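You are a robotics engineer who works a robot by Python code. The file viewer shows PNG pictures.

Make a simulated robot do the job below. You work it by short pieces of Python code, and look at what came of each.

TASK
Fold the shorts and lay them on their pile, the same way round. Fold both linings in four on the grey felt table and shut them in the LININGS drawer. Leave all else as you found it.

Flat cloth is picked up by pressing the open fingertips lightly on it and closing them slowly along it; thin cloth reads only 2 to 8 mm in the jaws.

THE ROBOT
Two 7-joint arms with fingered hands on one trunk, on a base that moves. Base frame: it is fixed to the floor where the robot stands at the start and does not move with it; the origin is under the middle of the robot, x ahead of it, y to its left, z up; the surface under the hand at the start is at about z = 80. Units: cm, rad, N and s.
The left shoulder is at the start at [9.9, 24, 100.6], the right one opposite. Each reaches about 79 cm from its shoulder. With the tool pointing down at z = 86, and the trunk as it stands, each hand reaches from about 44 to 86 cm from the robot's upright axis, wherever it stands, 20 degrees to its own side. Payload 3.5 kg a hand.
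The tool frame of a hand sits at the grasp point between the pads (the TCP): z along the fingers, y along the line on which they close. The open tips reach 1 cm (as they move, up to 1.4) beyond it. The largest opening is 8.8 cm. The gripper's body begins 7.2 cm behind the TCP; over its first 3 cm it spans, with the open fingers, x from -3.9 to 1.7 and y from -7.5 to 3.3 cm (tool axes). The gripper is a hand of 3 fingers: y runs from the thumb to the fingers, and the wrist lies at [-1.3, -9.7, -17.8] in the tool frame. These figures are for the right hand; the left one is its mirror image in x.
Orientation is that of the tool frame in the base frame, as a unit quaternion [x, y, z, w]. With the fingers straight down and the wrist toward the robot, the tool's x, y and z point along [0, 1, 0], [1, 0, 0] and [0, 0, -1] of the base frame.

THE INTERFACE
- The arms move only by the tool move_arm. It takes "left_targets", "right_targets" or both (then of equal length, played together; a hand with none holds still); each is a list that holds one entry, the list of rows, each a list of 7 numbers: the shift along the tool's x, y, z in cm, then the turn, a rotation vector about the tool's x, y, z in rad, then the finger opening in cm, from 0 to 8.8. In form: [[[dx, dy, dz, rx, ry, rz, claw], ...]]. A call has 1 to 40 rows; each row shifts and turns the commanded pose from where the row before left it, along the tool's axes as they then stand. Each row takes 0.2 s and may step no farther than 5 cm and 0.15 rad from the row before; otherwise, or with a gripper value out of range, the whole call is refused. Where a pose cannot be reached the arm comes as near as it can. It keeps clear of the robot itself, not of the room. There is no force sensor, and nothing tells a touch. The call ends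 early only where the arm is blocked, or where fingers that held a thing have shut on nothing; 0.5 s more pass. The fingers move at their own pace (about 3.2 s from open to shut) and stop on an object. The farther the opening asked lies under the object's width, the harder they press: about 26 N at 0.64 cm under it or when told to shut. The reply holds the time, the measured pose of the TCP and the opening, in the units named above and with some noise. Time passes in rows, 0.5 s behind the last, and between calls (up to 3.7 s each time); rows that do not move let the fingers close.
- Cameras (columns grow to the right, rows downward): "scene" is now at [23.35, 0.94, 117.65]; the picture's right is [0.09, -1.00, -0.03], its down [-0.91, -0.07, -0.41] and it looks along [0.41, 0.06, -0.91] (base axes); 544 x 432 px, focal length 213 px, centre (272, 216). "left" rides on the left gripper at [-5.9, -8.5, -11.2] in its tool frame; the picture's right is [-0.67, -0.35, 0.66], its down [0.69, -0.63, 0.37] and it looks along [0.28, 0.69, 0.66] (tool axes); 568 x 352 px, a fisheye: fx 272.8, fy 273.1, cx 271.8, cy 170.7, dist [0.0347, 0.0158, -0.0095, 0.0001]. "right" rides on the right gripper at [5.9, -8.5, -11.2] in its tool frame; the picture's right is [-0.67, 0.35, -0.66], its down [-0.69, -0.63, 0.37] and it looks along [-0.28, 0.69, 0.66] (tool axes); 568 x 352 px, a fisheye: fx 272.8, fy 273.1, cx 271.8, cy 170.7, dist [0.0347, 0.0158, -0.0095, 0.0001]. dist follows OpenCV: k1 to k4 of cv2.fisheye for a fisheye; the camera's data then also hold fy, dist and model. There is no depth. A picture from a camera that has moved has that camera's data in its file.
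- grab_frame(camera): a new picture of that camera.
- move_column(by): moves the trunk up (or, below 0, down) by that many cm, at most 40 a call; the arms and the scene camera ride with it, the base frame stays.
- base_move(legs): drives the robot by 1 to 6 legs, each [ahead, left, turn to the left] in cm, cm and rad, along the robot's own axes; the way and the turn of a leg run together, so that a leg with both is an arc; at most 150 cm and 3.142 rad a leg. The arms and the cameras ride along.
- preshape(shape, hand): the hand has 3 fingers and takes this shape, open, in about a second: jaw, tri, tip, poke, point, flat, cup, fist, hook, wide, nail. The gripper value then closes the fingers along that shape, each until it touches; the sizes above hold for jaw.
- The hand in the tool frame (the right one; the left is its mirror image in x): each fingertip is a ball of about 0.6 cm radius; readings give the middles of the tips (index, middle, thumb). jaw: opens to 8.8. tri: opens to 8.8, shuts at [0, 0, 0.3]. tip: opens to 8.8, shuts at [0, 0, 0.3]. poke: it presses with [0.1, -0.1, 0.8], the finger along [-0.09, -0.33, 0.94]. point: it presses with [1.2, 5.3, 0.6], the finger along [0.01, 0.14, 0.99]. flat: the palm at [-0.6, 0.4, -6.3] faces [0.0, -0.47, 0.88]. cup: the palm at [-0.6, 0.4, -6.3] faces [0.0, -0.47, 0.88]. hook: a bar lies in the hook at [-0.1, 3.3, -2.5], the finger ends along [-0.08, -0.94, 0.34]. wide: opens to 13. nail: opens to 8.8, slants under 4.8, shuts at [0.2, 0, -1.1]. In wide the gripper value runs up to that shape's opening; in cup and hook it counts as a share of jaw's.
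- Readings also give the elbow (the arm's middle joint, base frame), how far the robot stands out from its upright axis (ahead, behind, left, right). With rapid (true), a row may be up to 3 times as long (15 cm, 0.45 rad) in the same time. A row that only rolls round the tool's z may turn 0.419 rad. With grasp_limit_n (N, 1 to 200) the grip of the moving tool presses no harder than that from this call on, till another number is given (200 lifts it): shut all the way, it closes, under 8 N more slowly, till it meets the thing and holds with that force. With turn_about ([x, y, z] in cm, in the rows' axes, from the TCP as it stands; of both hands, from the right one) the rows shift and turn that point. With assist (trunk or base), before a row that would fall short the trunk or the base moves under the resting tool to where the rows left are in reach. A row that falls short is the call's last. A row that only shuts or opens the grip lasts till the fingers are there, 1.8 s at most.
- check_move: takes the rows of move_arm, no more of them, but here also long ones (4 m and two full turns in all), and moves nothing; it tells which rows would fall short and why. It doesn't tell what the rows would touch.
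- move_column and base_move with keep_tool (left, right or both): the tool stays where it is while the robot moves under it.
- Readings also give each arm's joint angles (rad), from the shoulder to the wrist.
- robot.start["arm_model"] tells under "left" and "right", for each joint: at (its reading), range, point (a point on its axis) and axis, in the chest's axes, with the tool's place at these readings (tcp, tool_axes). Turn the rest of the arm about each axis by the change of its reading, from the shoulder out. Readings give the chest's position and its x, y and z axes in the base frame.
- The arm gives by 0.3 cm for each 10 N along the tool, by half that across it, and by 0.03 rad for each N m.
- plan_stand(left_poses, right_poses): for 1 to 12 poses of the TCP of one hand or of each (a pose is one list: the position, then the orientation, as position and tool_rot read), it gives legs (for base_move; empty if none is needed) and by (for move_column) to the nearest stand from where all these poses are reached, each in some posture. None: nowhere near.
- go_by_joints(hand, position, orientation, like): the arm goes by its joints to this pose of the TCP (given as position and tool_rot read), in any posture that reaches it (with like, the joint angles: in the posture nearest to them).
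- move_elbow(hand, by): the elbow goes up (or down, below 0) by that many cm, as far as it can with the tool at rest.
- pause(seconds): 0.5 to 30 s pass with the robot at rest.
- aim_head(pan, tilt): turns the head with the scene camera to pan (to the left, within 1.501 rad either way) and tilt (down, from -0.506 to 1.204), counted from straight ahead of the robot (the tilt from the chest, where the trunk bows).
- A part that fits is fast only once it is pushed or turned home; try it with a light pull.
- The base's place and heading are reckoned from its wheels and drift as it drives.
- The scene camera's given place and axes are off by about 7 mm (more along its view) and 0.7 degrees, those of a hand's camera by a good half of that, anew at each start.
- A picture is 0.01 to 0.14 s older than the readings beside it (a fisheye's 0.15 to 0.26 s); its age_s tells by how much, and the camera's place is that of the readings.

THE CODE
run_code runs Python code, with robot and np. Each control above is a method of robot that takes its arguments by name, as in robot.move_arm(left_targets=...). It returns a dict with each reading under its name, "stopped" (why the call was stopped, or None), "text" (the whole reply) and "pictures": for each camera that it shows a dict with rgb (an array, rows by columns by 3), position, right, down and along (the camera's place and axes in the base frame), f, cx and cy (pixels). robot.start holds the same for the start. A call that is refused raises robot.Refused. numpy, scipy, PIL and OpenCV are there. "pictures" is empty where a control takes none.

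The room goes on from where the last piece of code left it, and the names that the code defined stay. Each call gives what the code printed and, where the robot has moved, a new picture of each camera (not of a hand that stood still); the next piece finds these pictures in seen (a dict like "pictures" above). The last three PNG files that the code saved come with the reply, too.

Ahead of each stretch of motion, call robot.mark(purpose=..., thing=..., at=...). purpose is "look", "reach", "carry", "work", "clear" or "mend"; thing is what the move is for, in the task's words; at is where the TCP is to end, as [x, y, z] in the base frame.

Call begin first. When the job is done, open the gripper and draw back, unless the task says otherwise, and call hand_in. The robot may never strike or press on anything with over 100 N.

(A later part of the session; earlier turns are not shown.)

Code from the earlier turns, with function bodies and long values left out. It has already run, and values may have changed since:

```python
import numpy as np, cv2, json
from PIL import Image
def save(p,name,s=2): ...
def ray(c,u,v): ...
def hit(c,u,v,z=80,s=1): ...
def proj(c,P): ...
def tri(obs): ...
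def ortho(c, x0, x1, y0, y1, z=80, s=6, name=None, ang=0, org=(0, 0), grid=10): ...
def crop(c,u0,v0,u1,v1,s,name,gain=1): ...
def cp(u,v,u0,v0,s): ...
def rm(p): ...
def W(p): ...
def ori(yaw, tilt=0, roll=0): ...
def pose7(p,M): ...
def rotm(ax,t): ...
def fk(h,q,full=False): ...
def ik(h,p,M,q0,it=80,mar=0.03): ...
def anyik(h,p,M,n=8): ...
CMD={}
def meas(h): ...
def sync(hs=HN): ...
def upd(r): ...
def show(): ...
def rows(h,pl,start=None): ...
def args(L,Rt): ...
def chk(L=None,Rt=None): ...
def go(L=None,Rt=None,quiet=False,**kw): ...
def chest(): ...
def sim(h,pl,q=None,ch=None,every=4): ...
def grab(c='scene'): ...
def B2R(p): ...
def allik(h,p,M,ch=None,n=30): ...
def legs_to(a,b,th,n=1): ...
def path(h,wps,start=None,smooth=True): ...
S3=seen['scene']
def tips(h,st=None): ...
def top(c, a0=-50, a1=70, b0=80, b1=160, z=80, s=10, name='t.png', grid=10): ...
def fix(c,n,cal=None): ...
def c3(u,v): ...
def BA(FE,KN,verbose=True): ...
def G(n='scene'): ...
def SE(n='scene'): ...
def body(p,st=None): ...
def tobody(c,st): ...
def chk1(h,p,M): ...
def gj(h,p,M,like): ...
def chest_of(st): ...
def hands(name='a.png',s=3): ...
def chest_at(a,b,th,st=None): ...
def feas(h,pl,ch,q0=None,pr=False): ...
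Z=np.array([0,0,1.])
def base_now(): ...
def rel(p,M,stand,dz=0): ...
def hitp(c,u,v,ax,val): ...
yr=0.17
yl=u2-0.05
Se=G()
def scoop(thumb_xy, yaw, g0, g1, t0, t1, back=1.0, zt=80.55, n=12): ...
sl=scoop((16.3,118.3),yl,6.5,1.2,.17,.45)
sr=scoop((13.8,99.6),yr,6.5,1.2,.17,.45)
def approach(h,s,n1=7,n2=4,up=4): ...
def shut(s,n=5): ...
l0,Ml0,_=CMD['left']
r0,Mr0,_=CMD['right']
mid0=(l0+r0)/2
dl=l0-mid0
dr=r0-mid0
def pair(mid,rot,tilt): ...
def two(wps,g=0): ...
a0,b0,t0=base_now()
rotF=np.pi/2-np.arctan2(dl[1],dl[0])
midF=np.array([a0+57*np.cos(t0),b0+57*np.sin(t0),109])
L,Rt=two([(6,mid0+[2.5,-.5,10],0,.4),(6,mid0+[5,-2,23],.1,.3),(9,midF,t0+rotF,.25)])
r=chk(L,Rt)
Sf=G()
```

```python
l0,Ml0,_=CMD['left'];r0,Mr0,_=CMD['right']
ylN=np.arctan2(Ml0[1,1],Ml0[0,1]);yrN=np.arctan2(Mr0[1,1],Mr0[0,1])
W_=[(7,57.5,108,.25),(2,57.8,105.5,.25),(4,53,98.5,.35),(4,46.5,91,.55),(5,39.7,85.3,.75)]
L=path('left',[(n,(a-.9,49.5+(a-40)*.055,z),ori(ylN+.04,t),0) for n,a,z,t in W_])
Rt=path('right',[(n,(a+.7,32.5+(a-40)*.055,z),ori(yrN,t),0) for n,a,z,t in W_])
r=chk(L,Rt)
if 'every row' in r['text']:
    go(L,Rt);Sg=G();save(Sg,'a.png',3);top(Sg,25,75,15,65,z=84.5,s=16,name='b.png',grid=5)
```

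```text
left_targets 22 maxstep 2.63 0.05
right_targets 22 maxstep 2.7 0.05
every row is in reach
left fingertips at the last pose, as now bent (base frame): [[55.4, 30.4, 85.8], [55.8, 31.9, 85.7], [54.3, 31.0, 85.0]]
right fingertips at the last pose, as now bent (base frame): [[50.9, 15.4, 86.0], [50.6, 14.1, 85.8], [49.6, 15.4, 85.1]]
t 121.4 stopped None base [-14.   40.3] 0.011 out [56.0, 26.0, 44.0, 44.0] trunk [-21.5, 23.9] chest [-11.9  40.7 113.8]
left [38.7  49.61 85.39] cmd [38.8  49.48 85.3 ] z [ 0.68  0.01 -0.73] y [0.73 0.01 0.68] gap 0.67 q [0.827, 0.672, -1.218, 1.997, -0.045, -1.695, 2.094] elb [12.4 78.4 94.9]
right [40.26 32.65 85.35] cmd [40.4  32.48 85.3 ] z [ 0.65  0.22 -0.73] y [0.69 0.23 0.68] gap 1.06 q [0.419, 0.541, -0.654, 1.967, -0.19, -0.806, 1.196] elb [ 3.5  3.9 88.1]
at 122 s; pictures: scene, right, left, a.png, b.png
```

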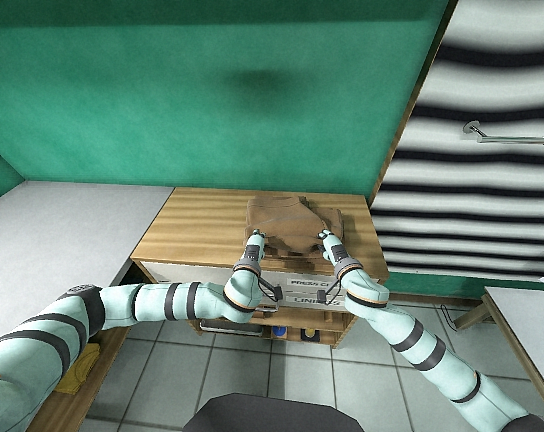

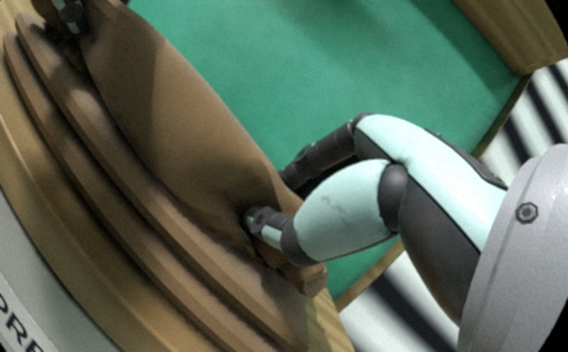

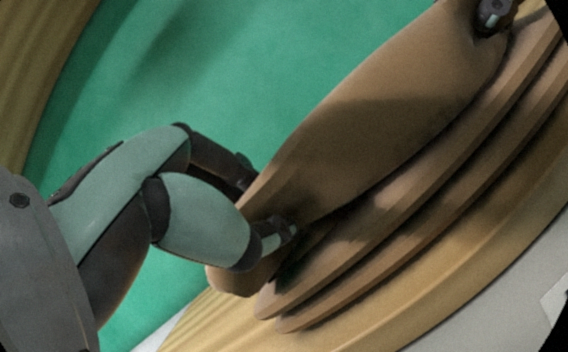

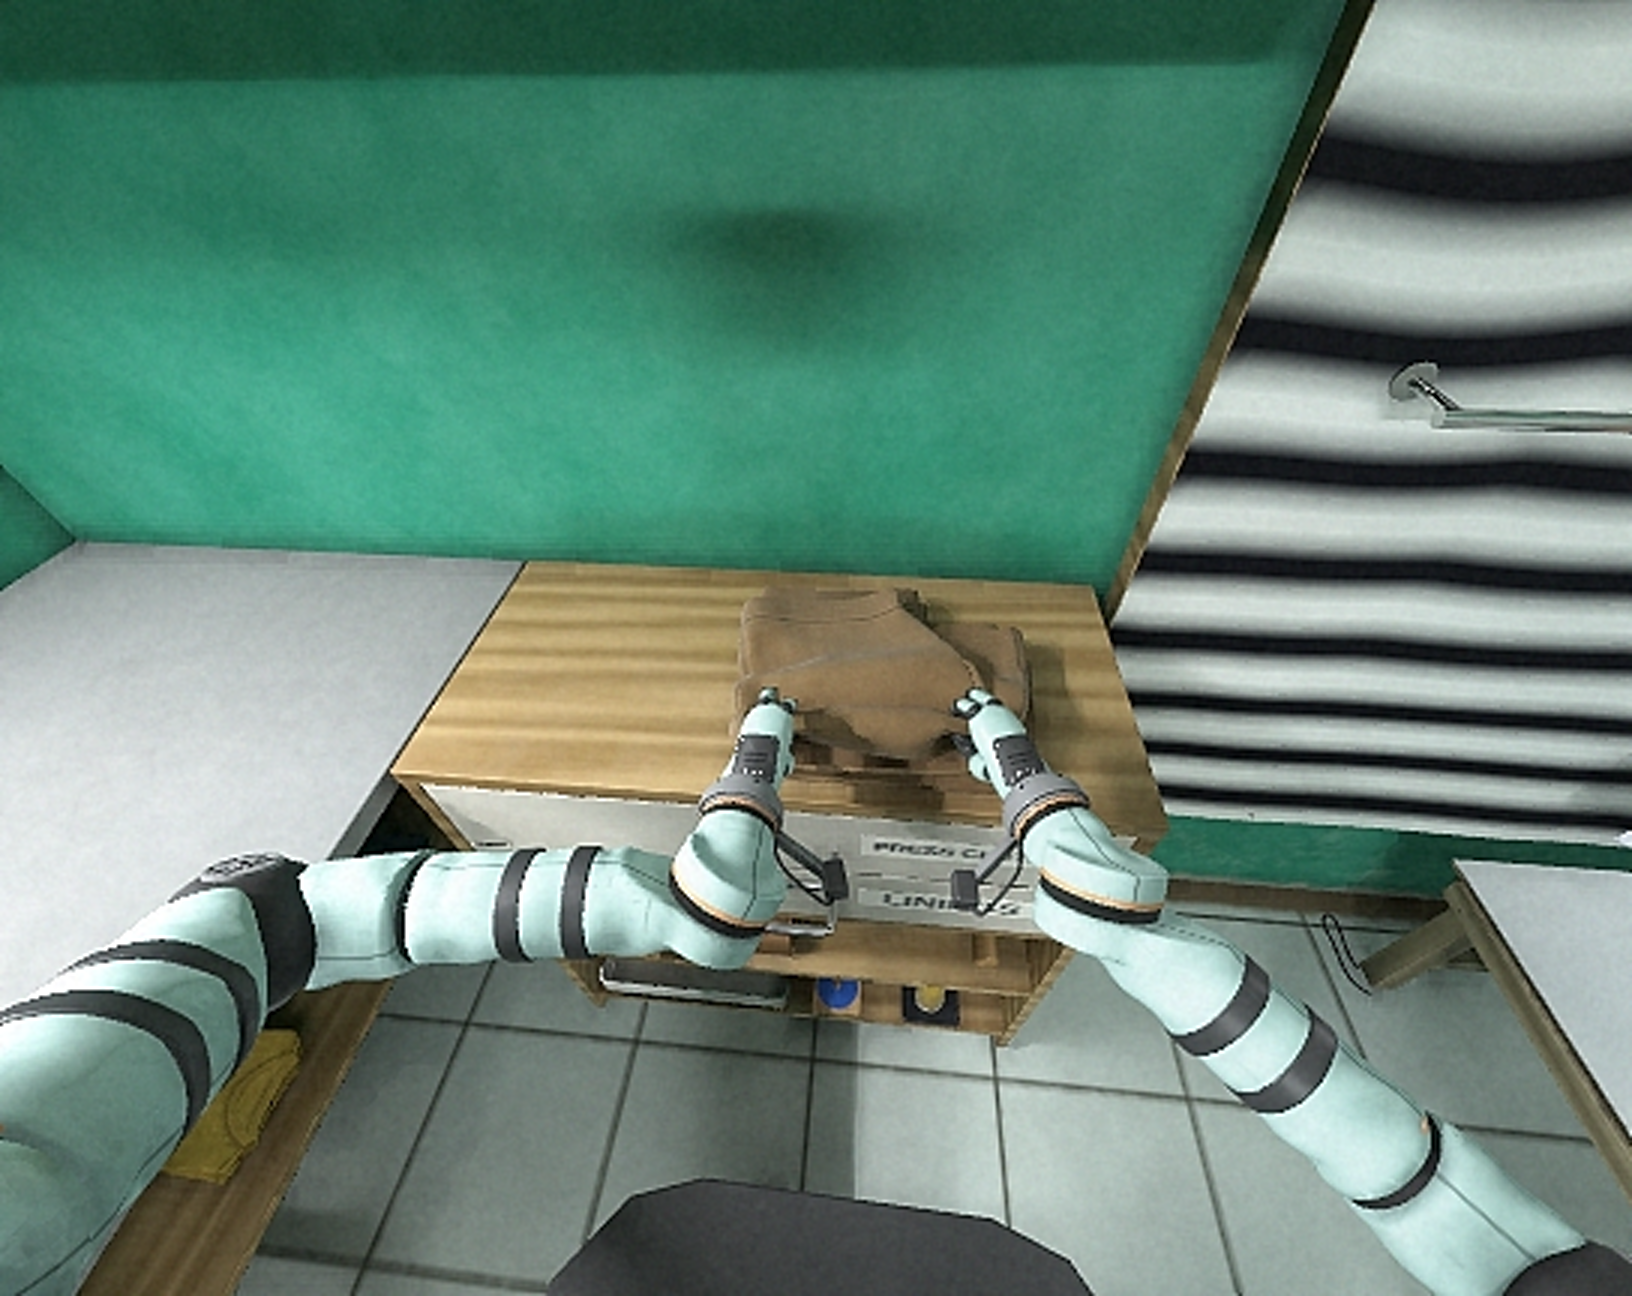

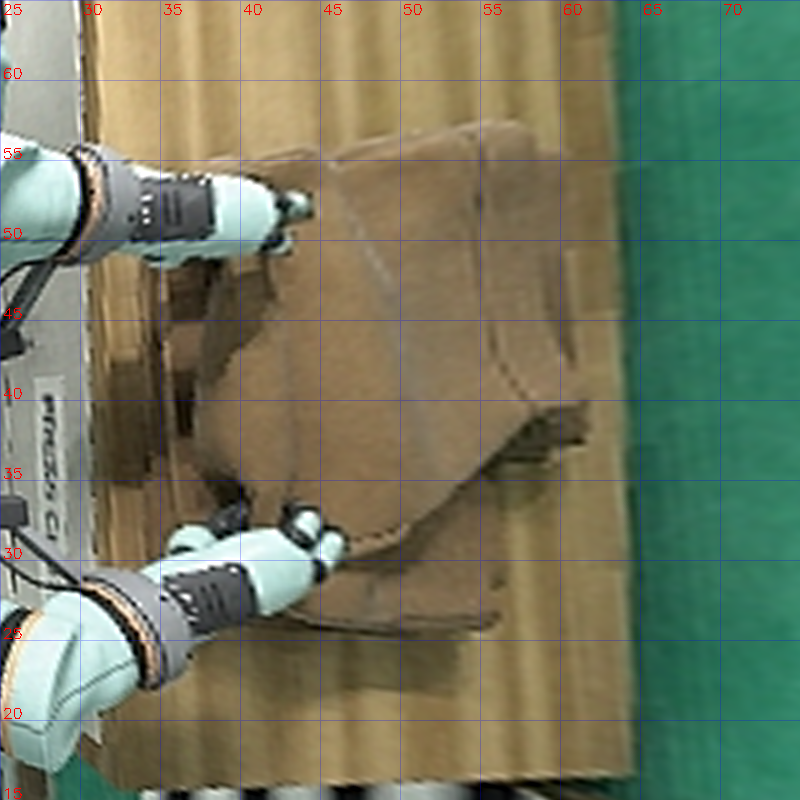

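```python
robot.mark(purpose="clear",thing="shorts",at=list(W([26,30,96])))
def rel_path(h,side):
    p,M,g=CMD[h];p1=p+[-1.0,0,-.3];y=M[:,1];d=np.array([y[0],y[1],0]);d/=np.linalg.norm(d)
    p2=p1+y*1.2-d*.8
    return path(h,[(3,p1,M,0),(6,p2,M,4.2),(4,p2-d*6+Z*1.0,M,5),(6,[27,40.5+side*19,97],ori(-side*.1,.3),6)])
L=rel_path('left',1);Rt=rel_path('right',-1)
r=chk(L,Rt)
if 'every row' not in r['text']:
    for pl in (L,Rt): pass
else:
    go(L,Rt);Sg=G();crop(Sg,220,170,380,290,9,'a.png',1.3);top(Sg,25,75,15,65,z=84.5,s=16,name='b.png',grid=5)
```

```text
left_targets 19 maxstep 3.37 0.077
right_targets 19 maxstep 3.29 0.084
left hand would fall short: row 17, 18, 19 (row 17: joint 4 at its end (1 is at the shoulder); short by 3.2 cm and 0.07 rad; the last pose is in reach with the trunk moved by 10.0 cm; with assist the robot looks for a place from which the rows are in reach)
right hand would fall short: row 16, 17, 18, 19 (row 16: joint 4 at its end (1 is at the shoulder); short by 0.4 cm and 0.017 rad; the last pose is in reach with the trunk moved by 5.0 cm; with assist the robot looks for a place from which the rows are in reach)
left fingertips at the last pose, as now bent (base frame): [[48.3, 44.0, 96.9], [48.8, 45.5, 96.9], [47.1, 44.8, 96.9]]
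right fingertips at the last pose, as now bent (base frame): [[34.6, 9.7, 97.1], [33.9, 8.8, 97.1], [33.1, 10.3, 97.1]]
at 122 s; pictures: scene
```

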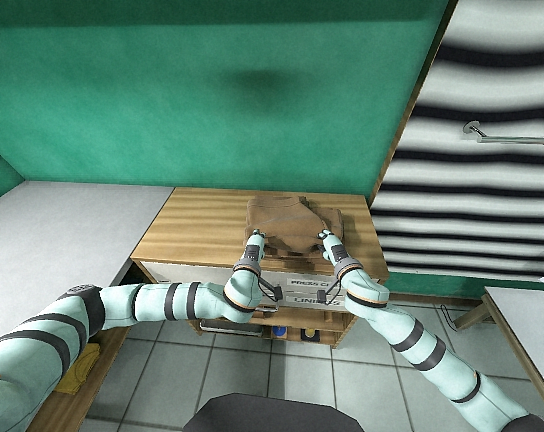

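```python
def rel_path(h,side):
    p,M,g=CMD[h];p1=p+[-1.0,0,-.3];y=M[:,1];d=np.array([y[0],y[1],0]);d/=np.linalg.norm(d)
    p2=p1+y*1.2-d*.8
    return path(h,[(3,p1,M,0),(6,p2,M,4.2),(4,p2-d*5.5+Z*1.3,M,5),(6,[34,40.5+side*19,96],ori(-side*.1,.2),6)])
L=rel_path('left',1);Rt=rel_path('right',-1)
r=chk(L,Rt)
if 'every row' in r['text']:
    go(L,Rt);Sg=G();crop(Sg,220,170,380,290,9,'a.png',1.3);top(Sg,25,75,15,65,z=84.5,s=16,name='b.png',grid=5)
```

```text
left_targets 19 maxstep 3.06 0.094
right_targets 19 maxstep 2.78 0.099
every row is in reach
left fingertips at the last pose, as now bent (base frame): [[54.8, 41.4, 95.8], [55.3, 42.8, 95.9], [53.6, 42.2, 95.9]]
right fingertips at the last pose, as now bent (base frame): [[41.1, 7.1, 96.0], [40.4, 6.1, 96.0], [39.6, 7.6, 96.1]]
t 129.3 stopped None base [-14.   40.3] 0.011 out [53.0, 26.0, 54.0, 48.0] trunk [-21.5, 23.9] chest [-11.8  40.7 113.8]
left [33.99 59.56 95.9 ] cmd [34.  59.5 96. ] z [ 0.2  -0.02 -0.98] y [ 0.97 -0.1   0.2 ] gap 5.87 q [0.902, 1.143, -0.7, 2.361, 1.15, -1.709, 1.689] elb [ 10.3  88.4 106.3]
right [34.04 21.65 95.98] cmd [34.  21.5 96. ] z [ 0.2   0.02 -0.98] y [0.98 0.1  0.2 ] gap 6.44 q [0.616, 0.714, -0.264, 2.356, 1.189, -2.117, 1.452] elb [ 9.  -0.2 94.1]
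at 129 s; pictures: scene, right, left, a.png, b.png
```

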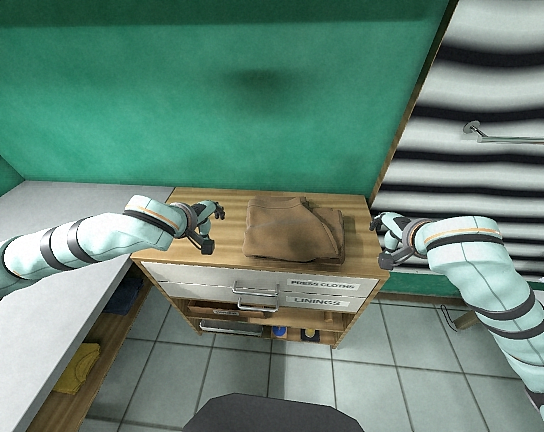

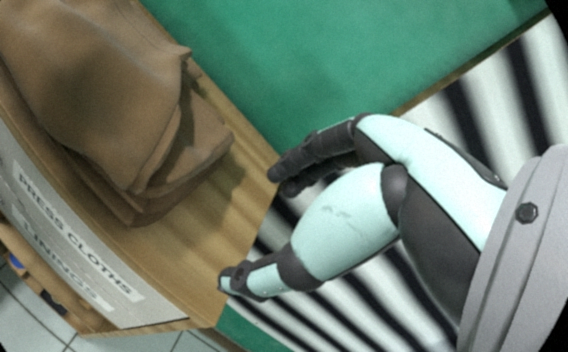

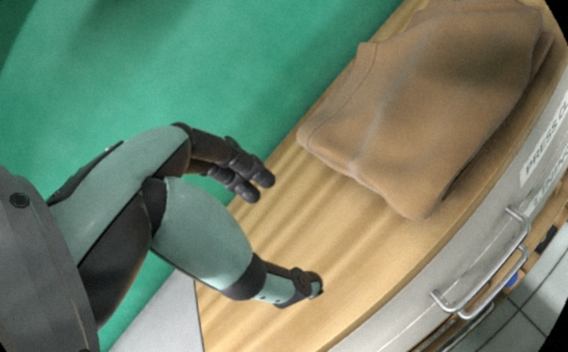

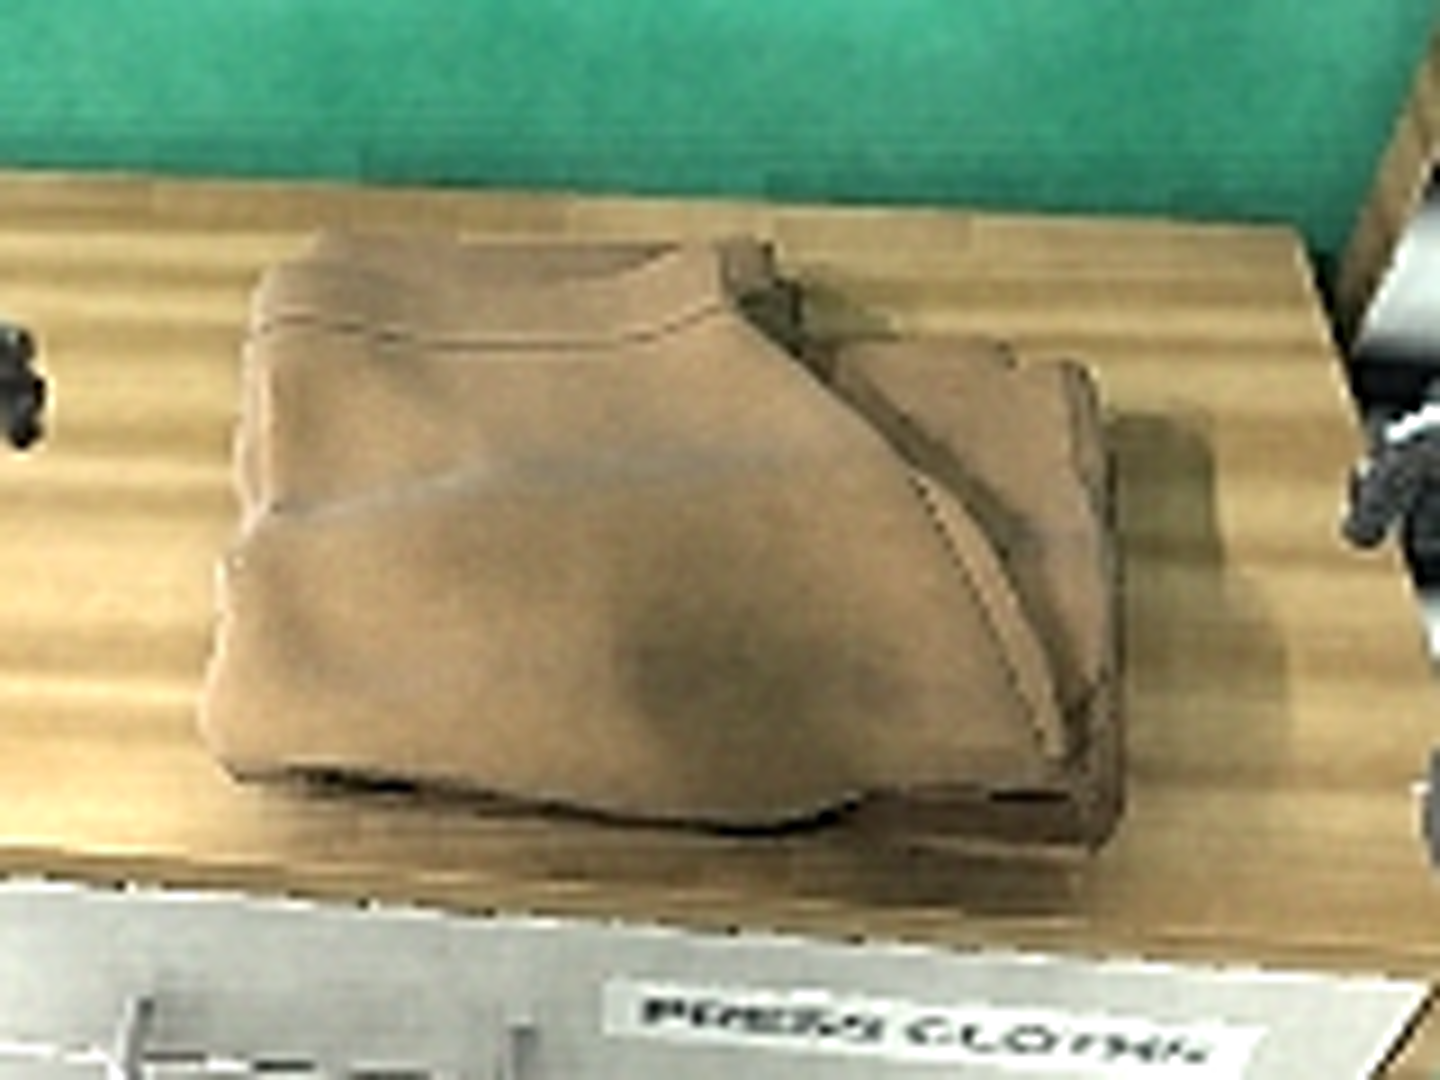

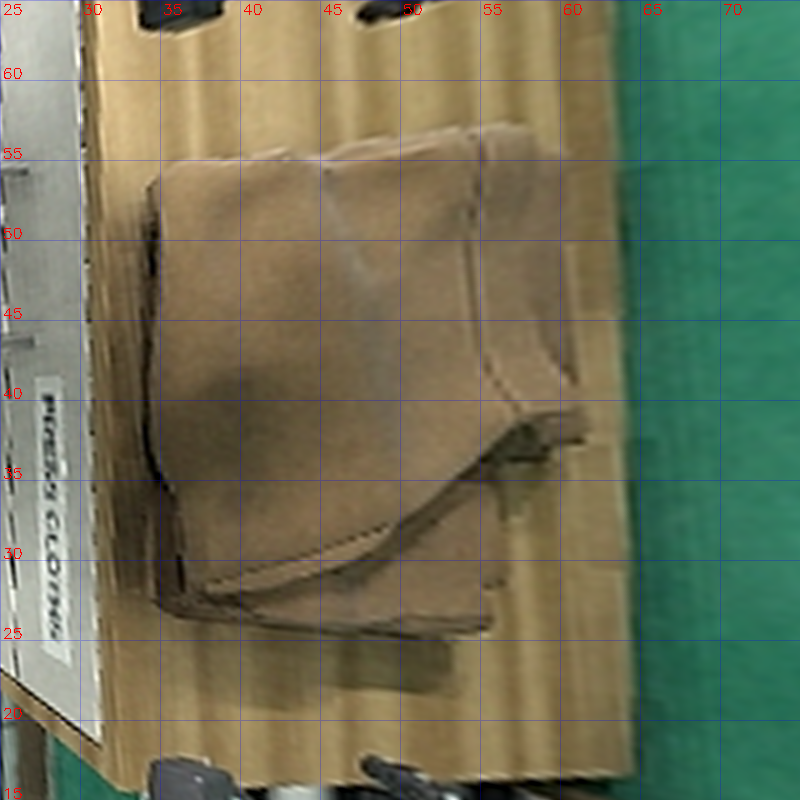

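```python
Rg=G('right');Lg=G('left')
crop(Rg,0,0,260,250,5,'a.png',1.8);crop(Lg,280,0,568,240,5,'b.png',1.4)
for n,o in dict(wR=[(Sg,*cp(718,243,220,170,9)),(Lg,360,43),(Rg,190,48)],ridgeL=[(Sg,*cp(258,520,220,170,9)),(Lg,350,164)]).items():
    X,e=tri(o);print(n,rm(X),e)
```

```text
wR [58.4 39.6 86.9] [array([-0.5,  0.2]), array([ 0.1, -0.4]), array([0.6, 0.3])]
ridgeL [43.3 54.3 86.4] [array([-0.1, -0.3]), array([1. , 0.3])]
at 129 s; pictures: a.png, b.png
```

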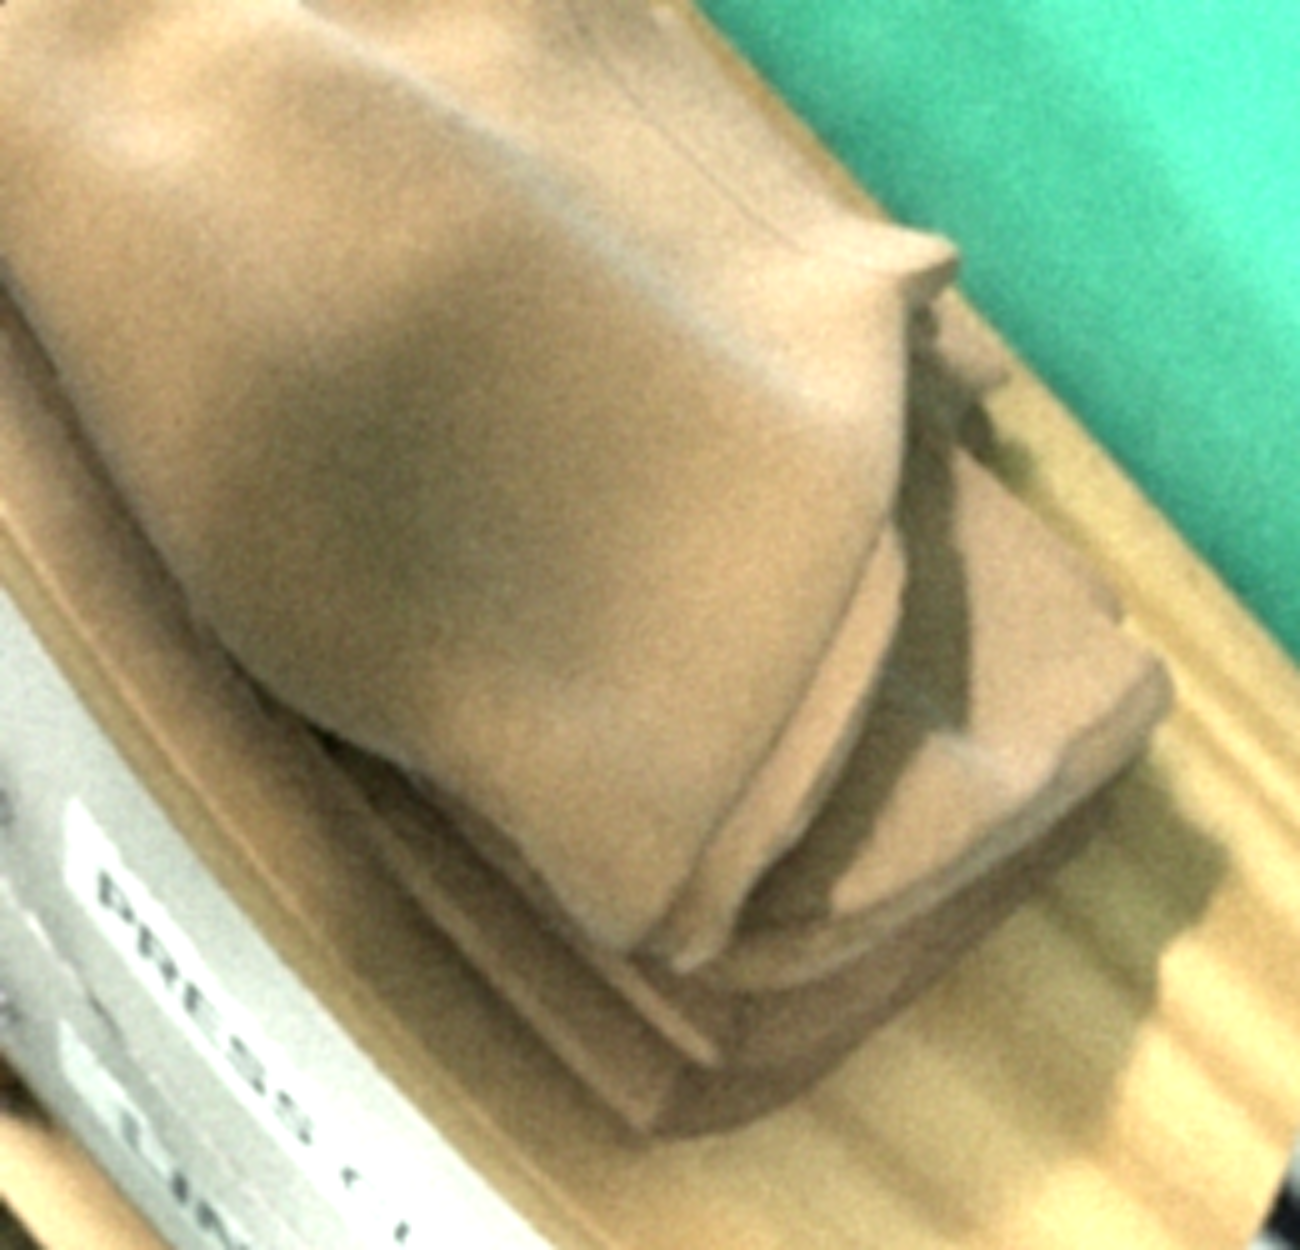

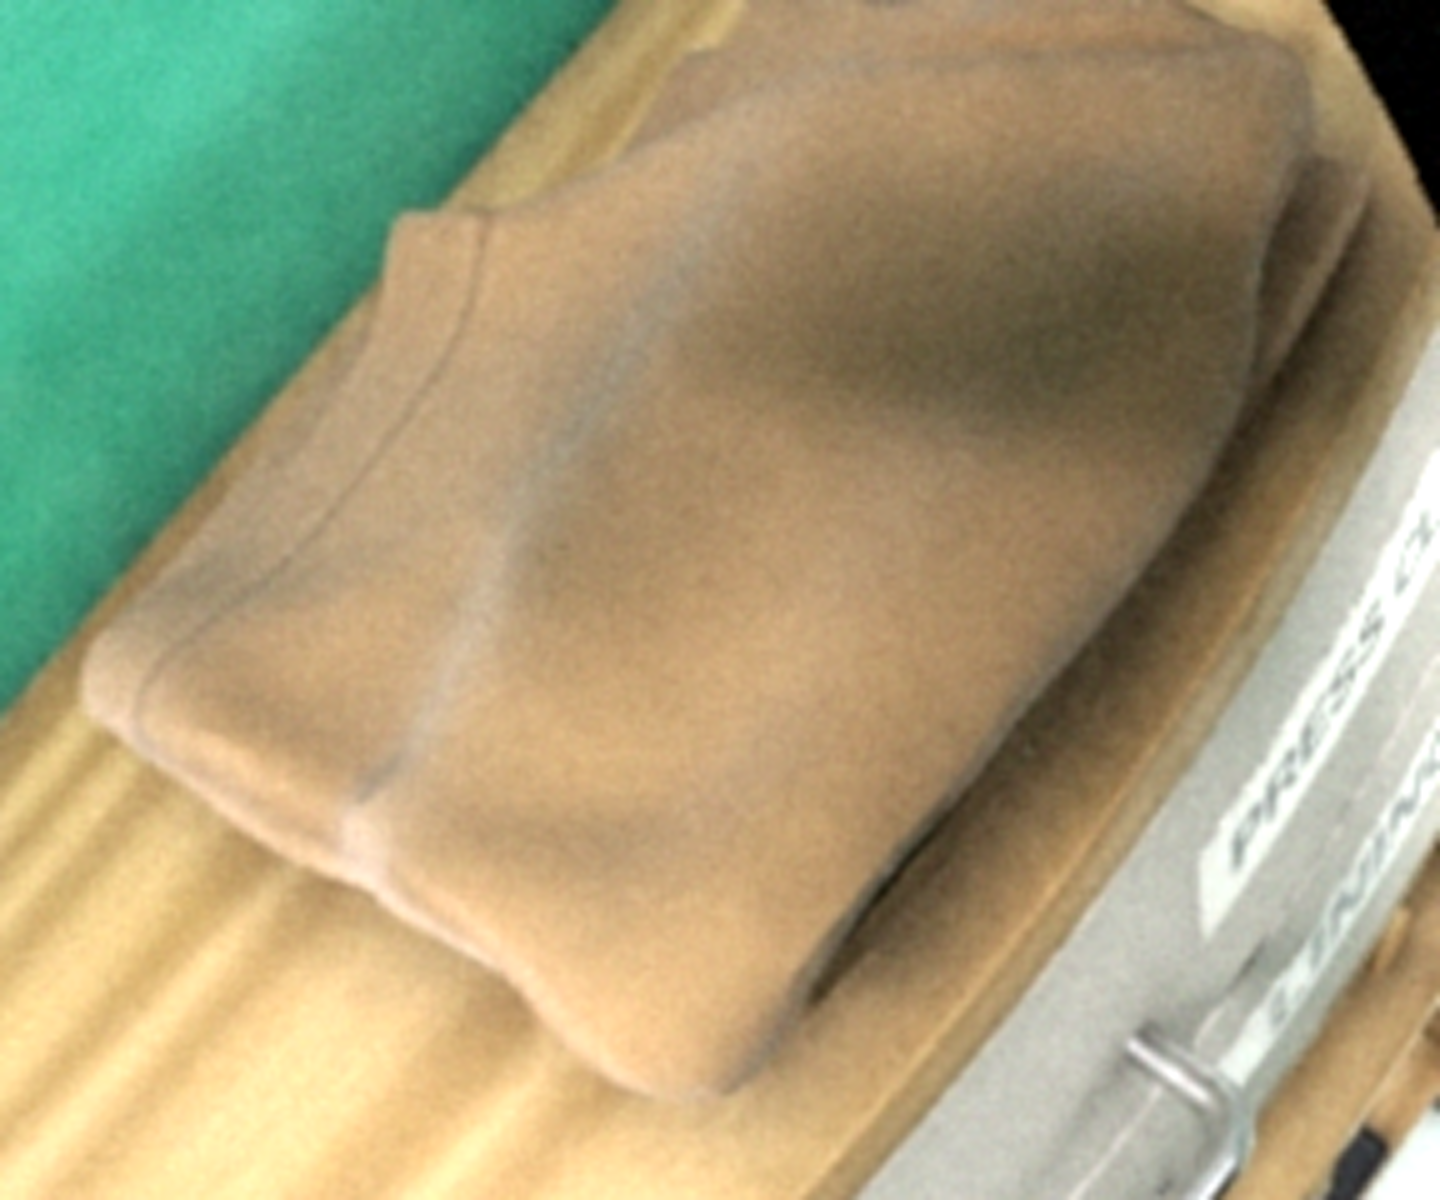

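```python
robot.mark(purpose="reach",thing="purple lining",at=list(W([-33,101,96])))
print(legs_to(-15,53,np.pi/2))
upd(robot.base_move(legs=legs_to(-15,53,np.pi/2)));sync();show()
Sh=G();Lh=G('left');Rh=G('right')
save(Sh,'a.png',3);save(Lh,'b.png',3)
```

```text
[[9.224974889141532, 10.713405725122572, 1.5597963267948964]]
t 133.6 stopped None base [-14.8  53.3] 1.573 out [53.0, 26.0, 54.0, 48.0] trunk [-21.5, 23.9] chest [-14.7  55.2 113.8]
left [-33.4  101.12  95.99] cmd [-33.4  101.12  95.99] z [ 0.03  0.2  -0.98] y [0.1  0.97 0.2 ] gap 5.87 q [0.902, 1.145, -0.7, 2.361, 1.152, -1.709, 1.689] elb [-62.4  77.6 106.4]
right [  4.52 100.95  95.99] cmd [  4.52 100.95  95.99] z [-0.02  0.19 -0.98] y [-0.09  0.98  0.2 ] gap 6.44 q [0.616, 0.714, -0.264, 2.358, 1.189, -2.117, 1.452] elb [26.3 75.9 94.1]
at 134 s; pictures: scene, right, left, a.png, b.png
```

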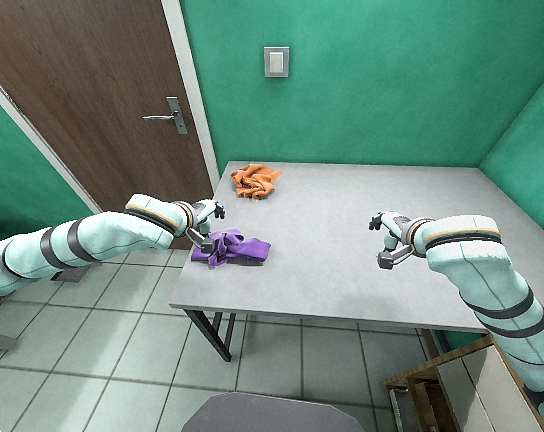

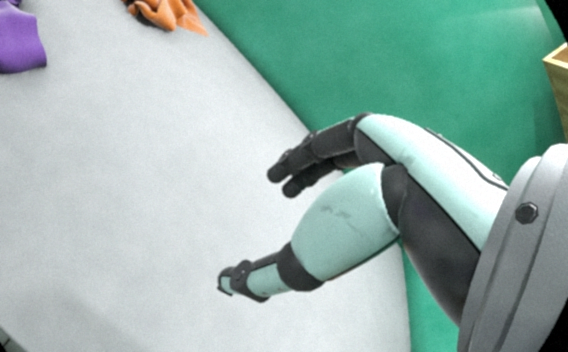

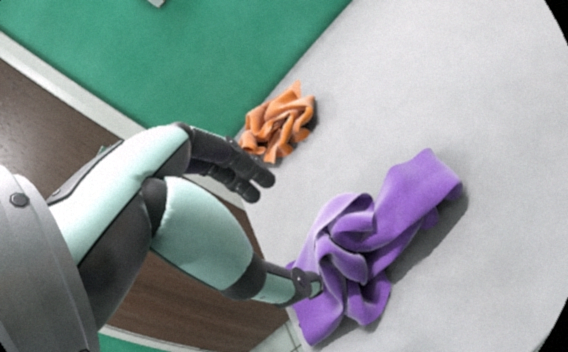

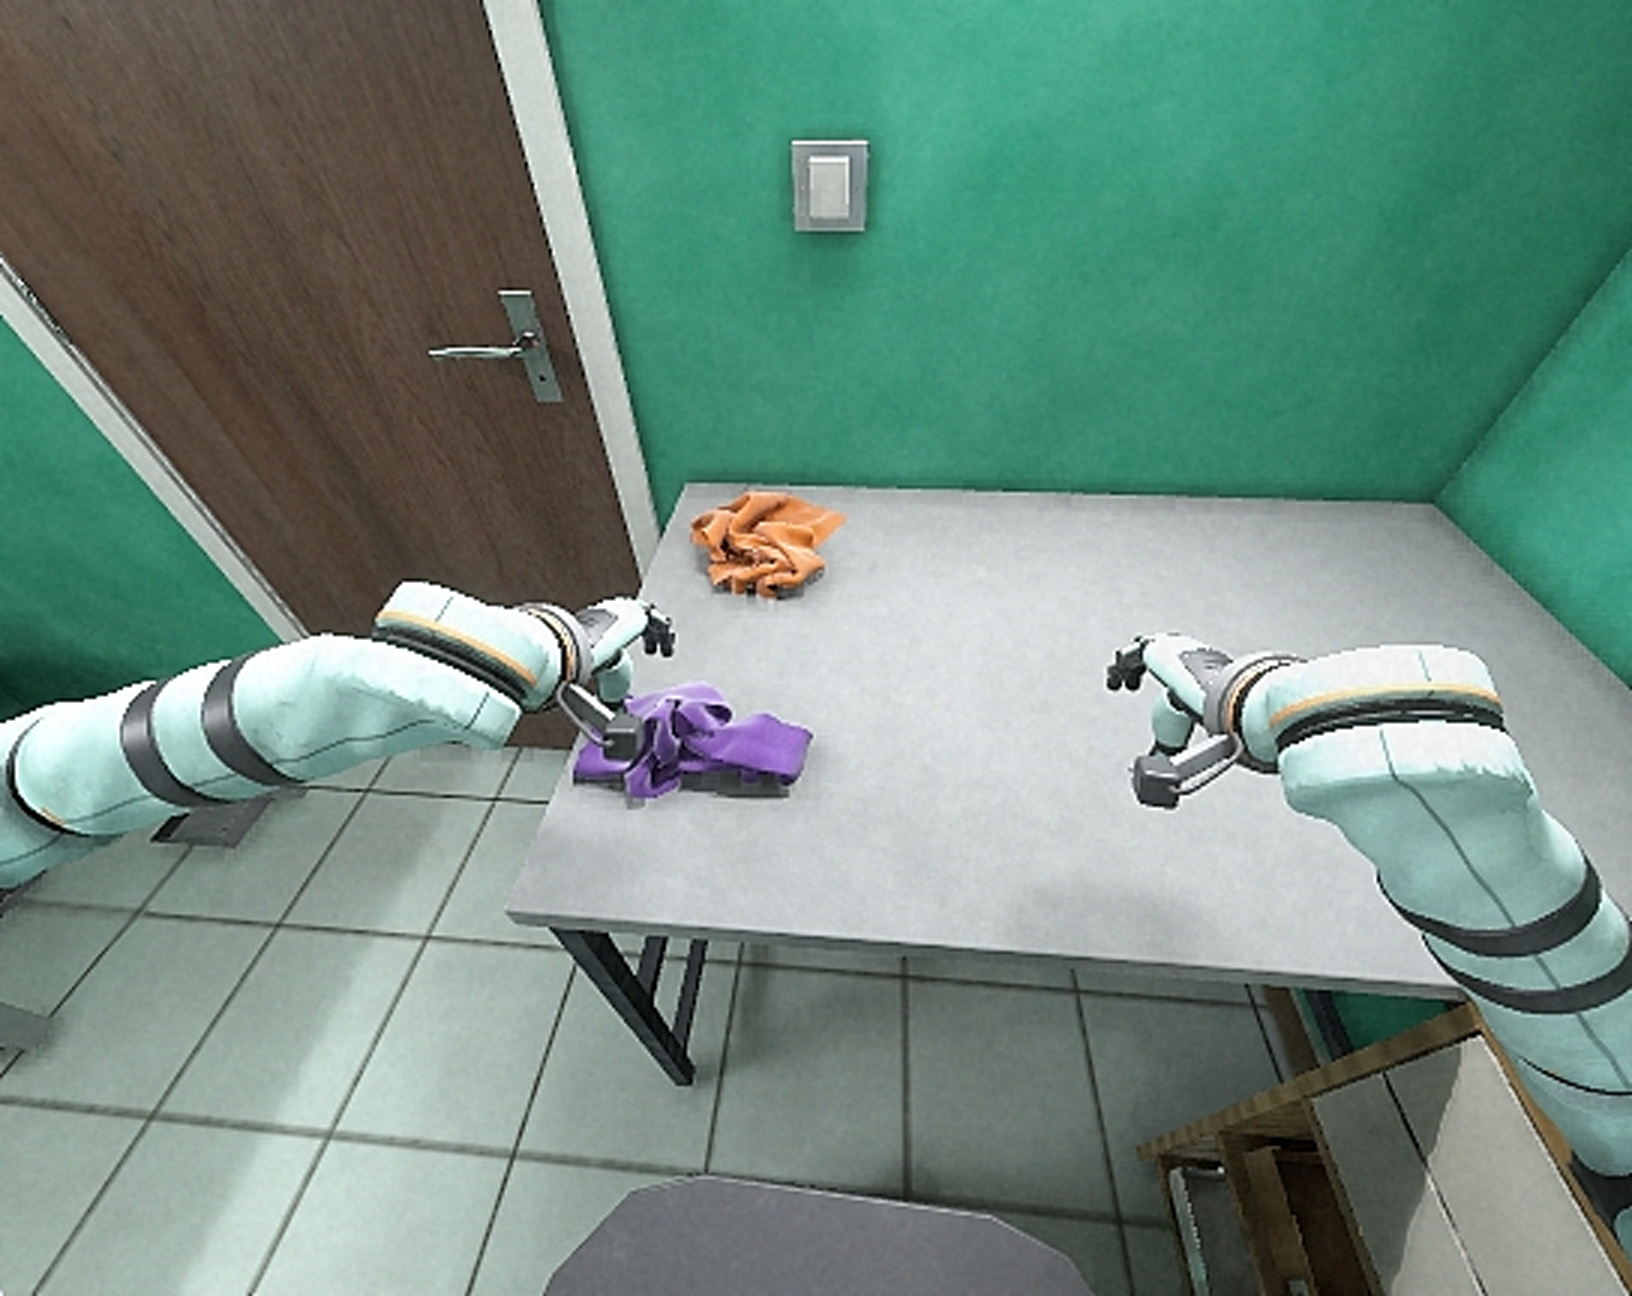

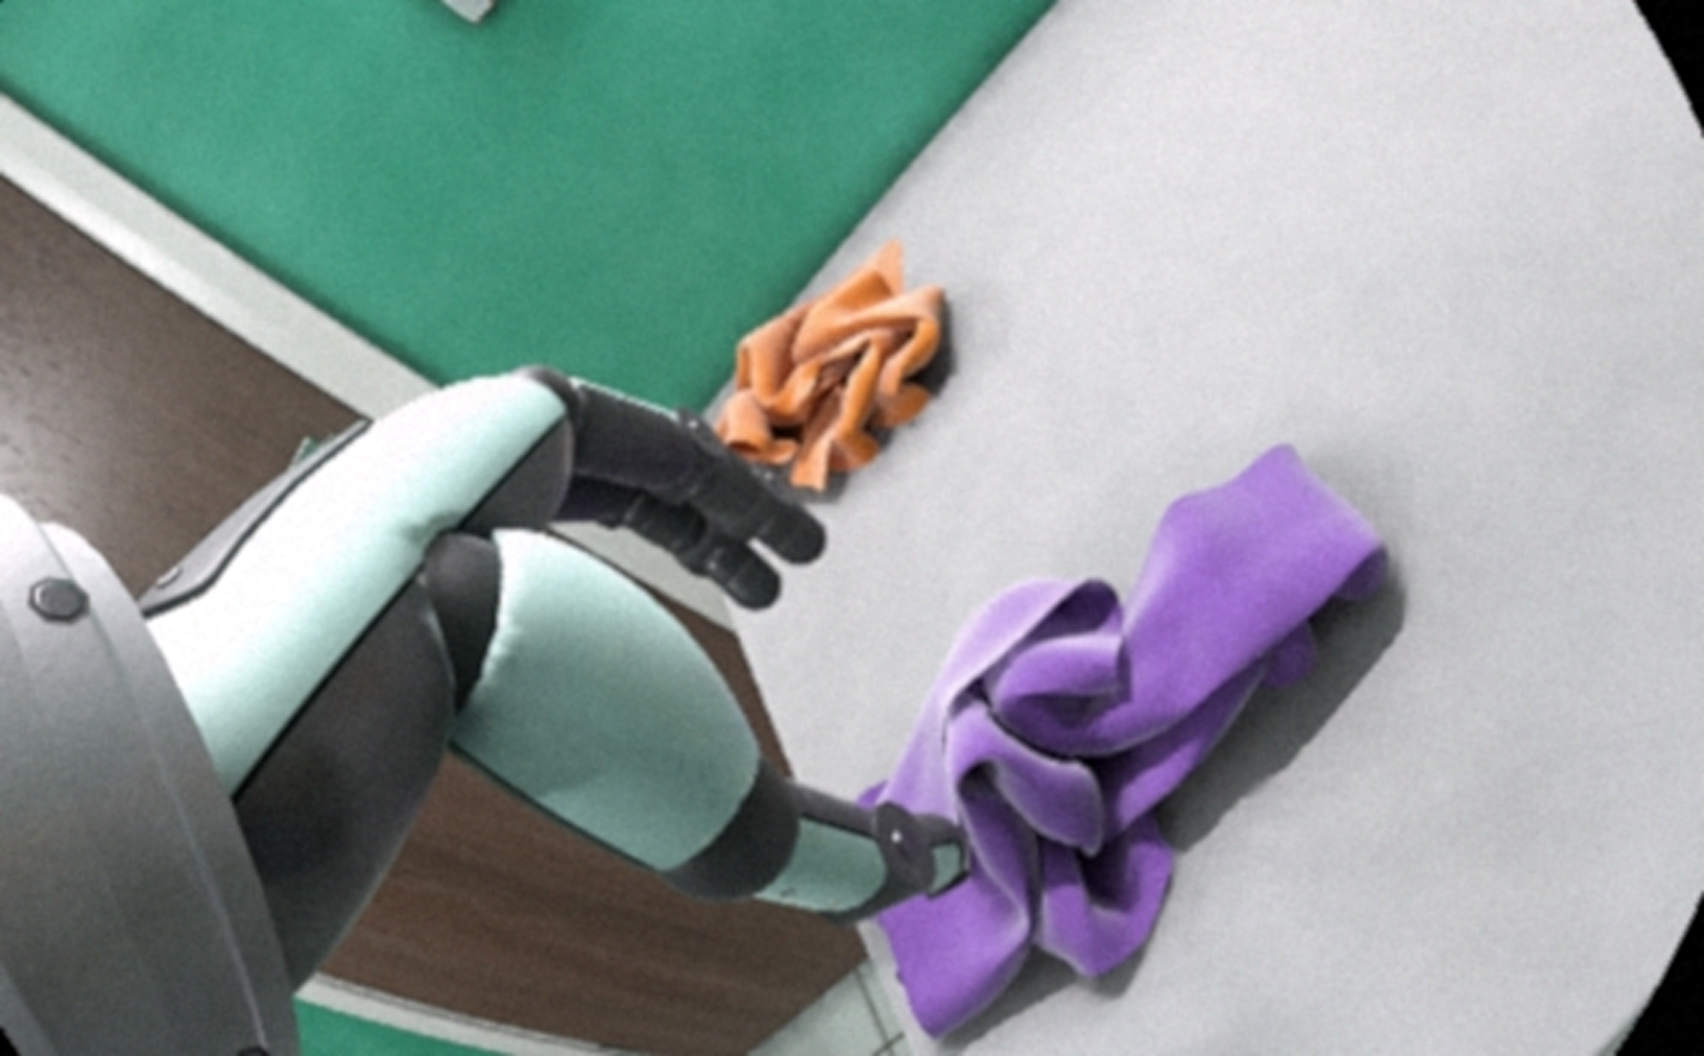

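```python
for n,uv in dict(FL=(507,909),BL=(686,484),BR=(1437,503),F2=(1440,985)).items(): print(n,rm(hit(Sh,*uv,80,3)))
def cr(c,u0,v0,u1,v1,s,gain=1.):
    im=np.asarray(c['rgb'])[v0:v1,u0:u1].astype(float)*gain
    return cv2.resize(np.clip(im,0,255).astype(np.uint8),None,fx=s,fy=s,interpolation=cv2.INTER_CUBIC)
Image.fromarray(cr(Lh,270,135,480,352,6,1.15)).save('a.png')
Image.fromarray(np.vstack([cr(S3,20,225,170,305,9,1.1),cr(Sh,150,205,300,285,9,1.1)])).save('b.png')
Image.fromarray(cr(Se,0,300,170,432,7,1.5)).save('c.png')
```

```text
FL [-45.2  88.1  80. ]
BL [-47.8 157.   80. ]
BR [ 65.8 161.4  80. ]
F2 [29.9 90.6 80. ]
at 134 s; pictures: a.png, b.png, c.png
```

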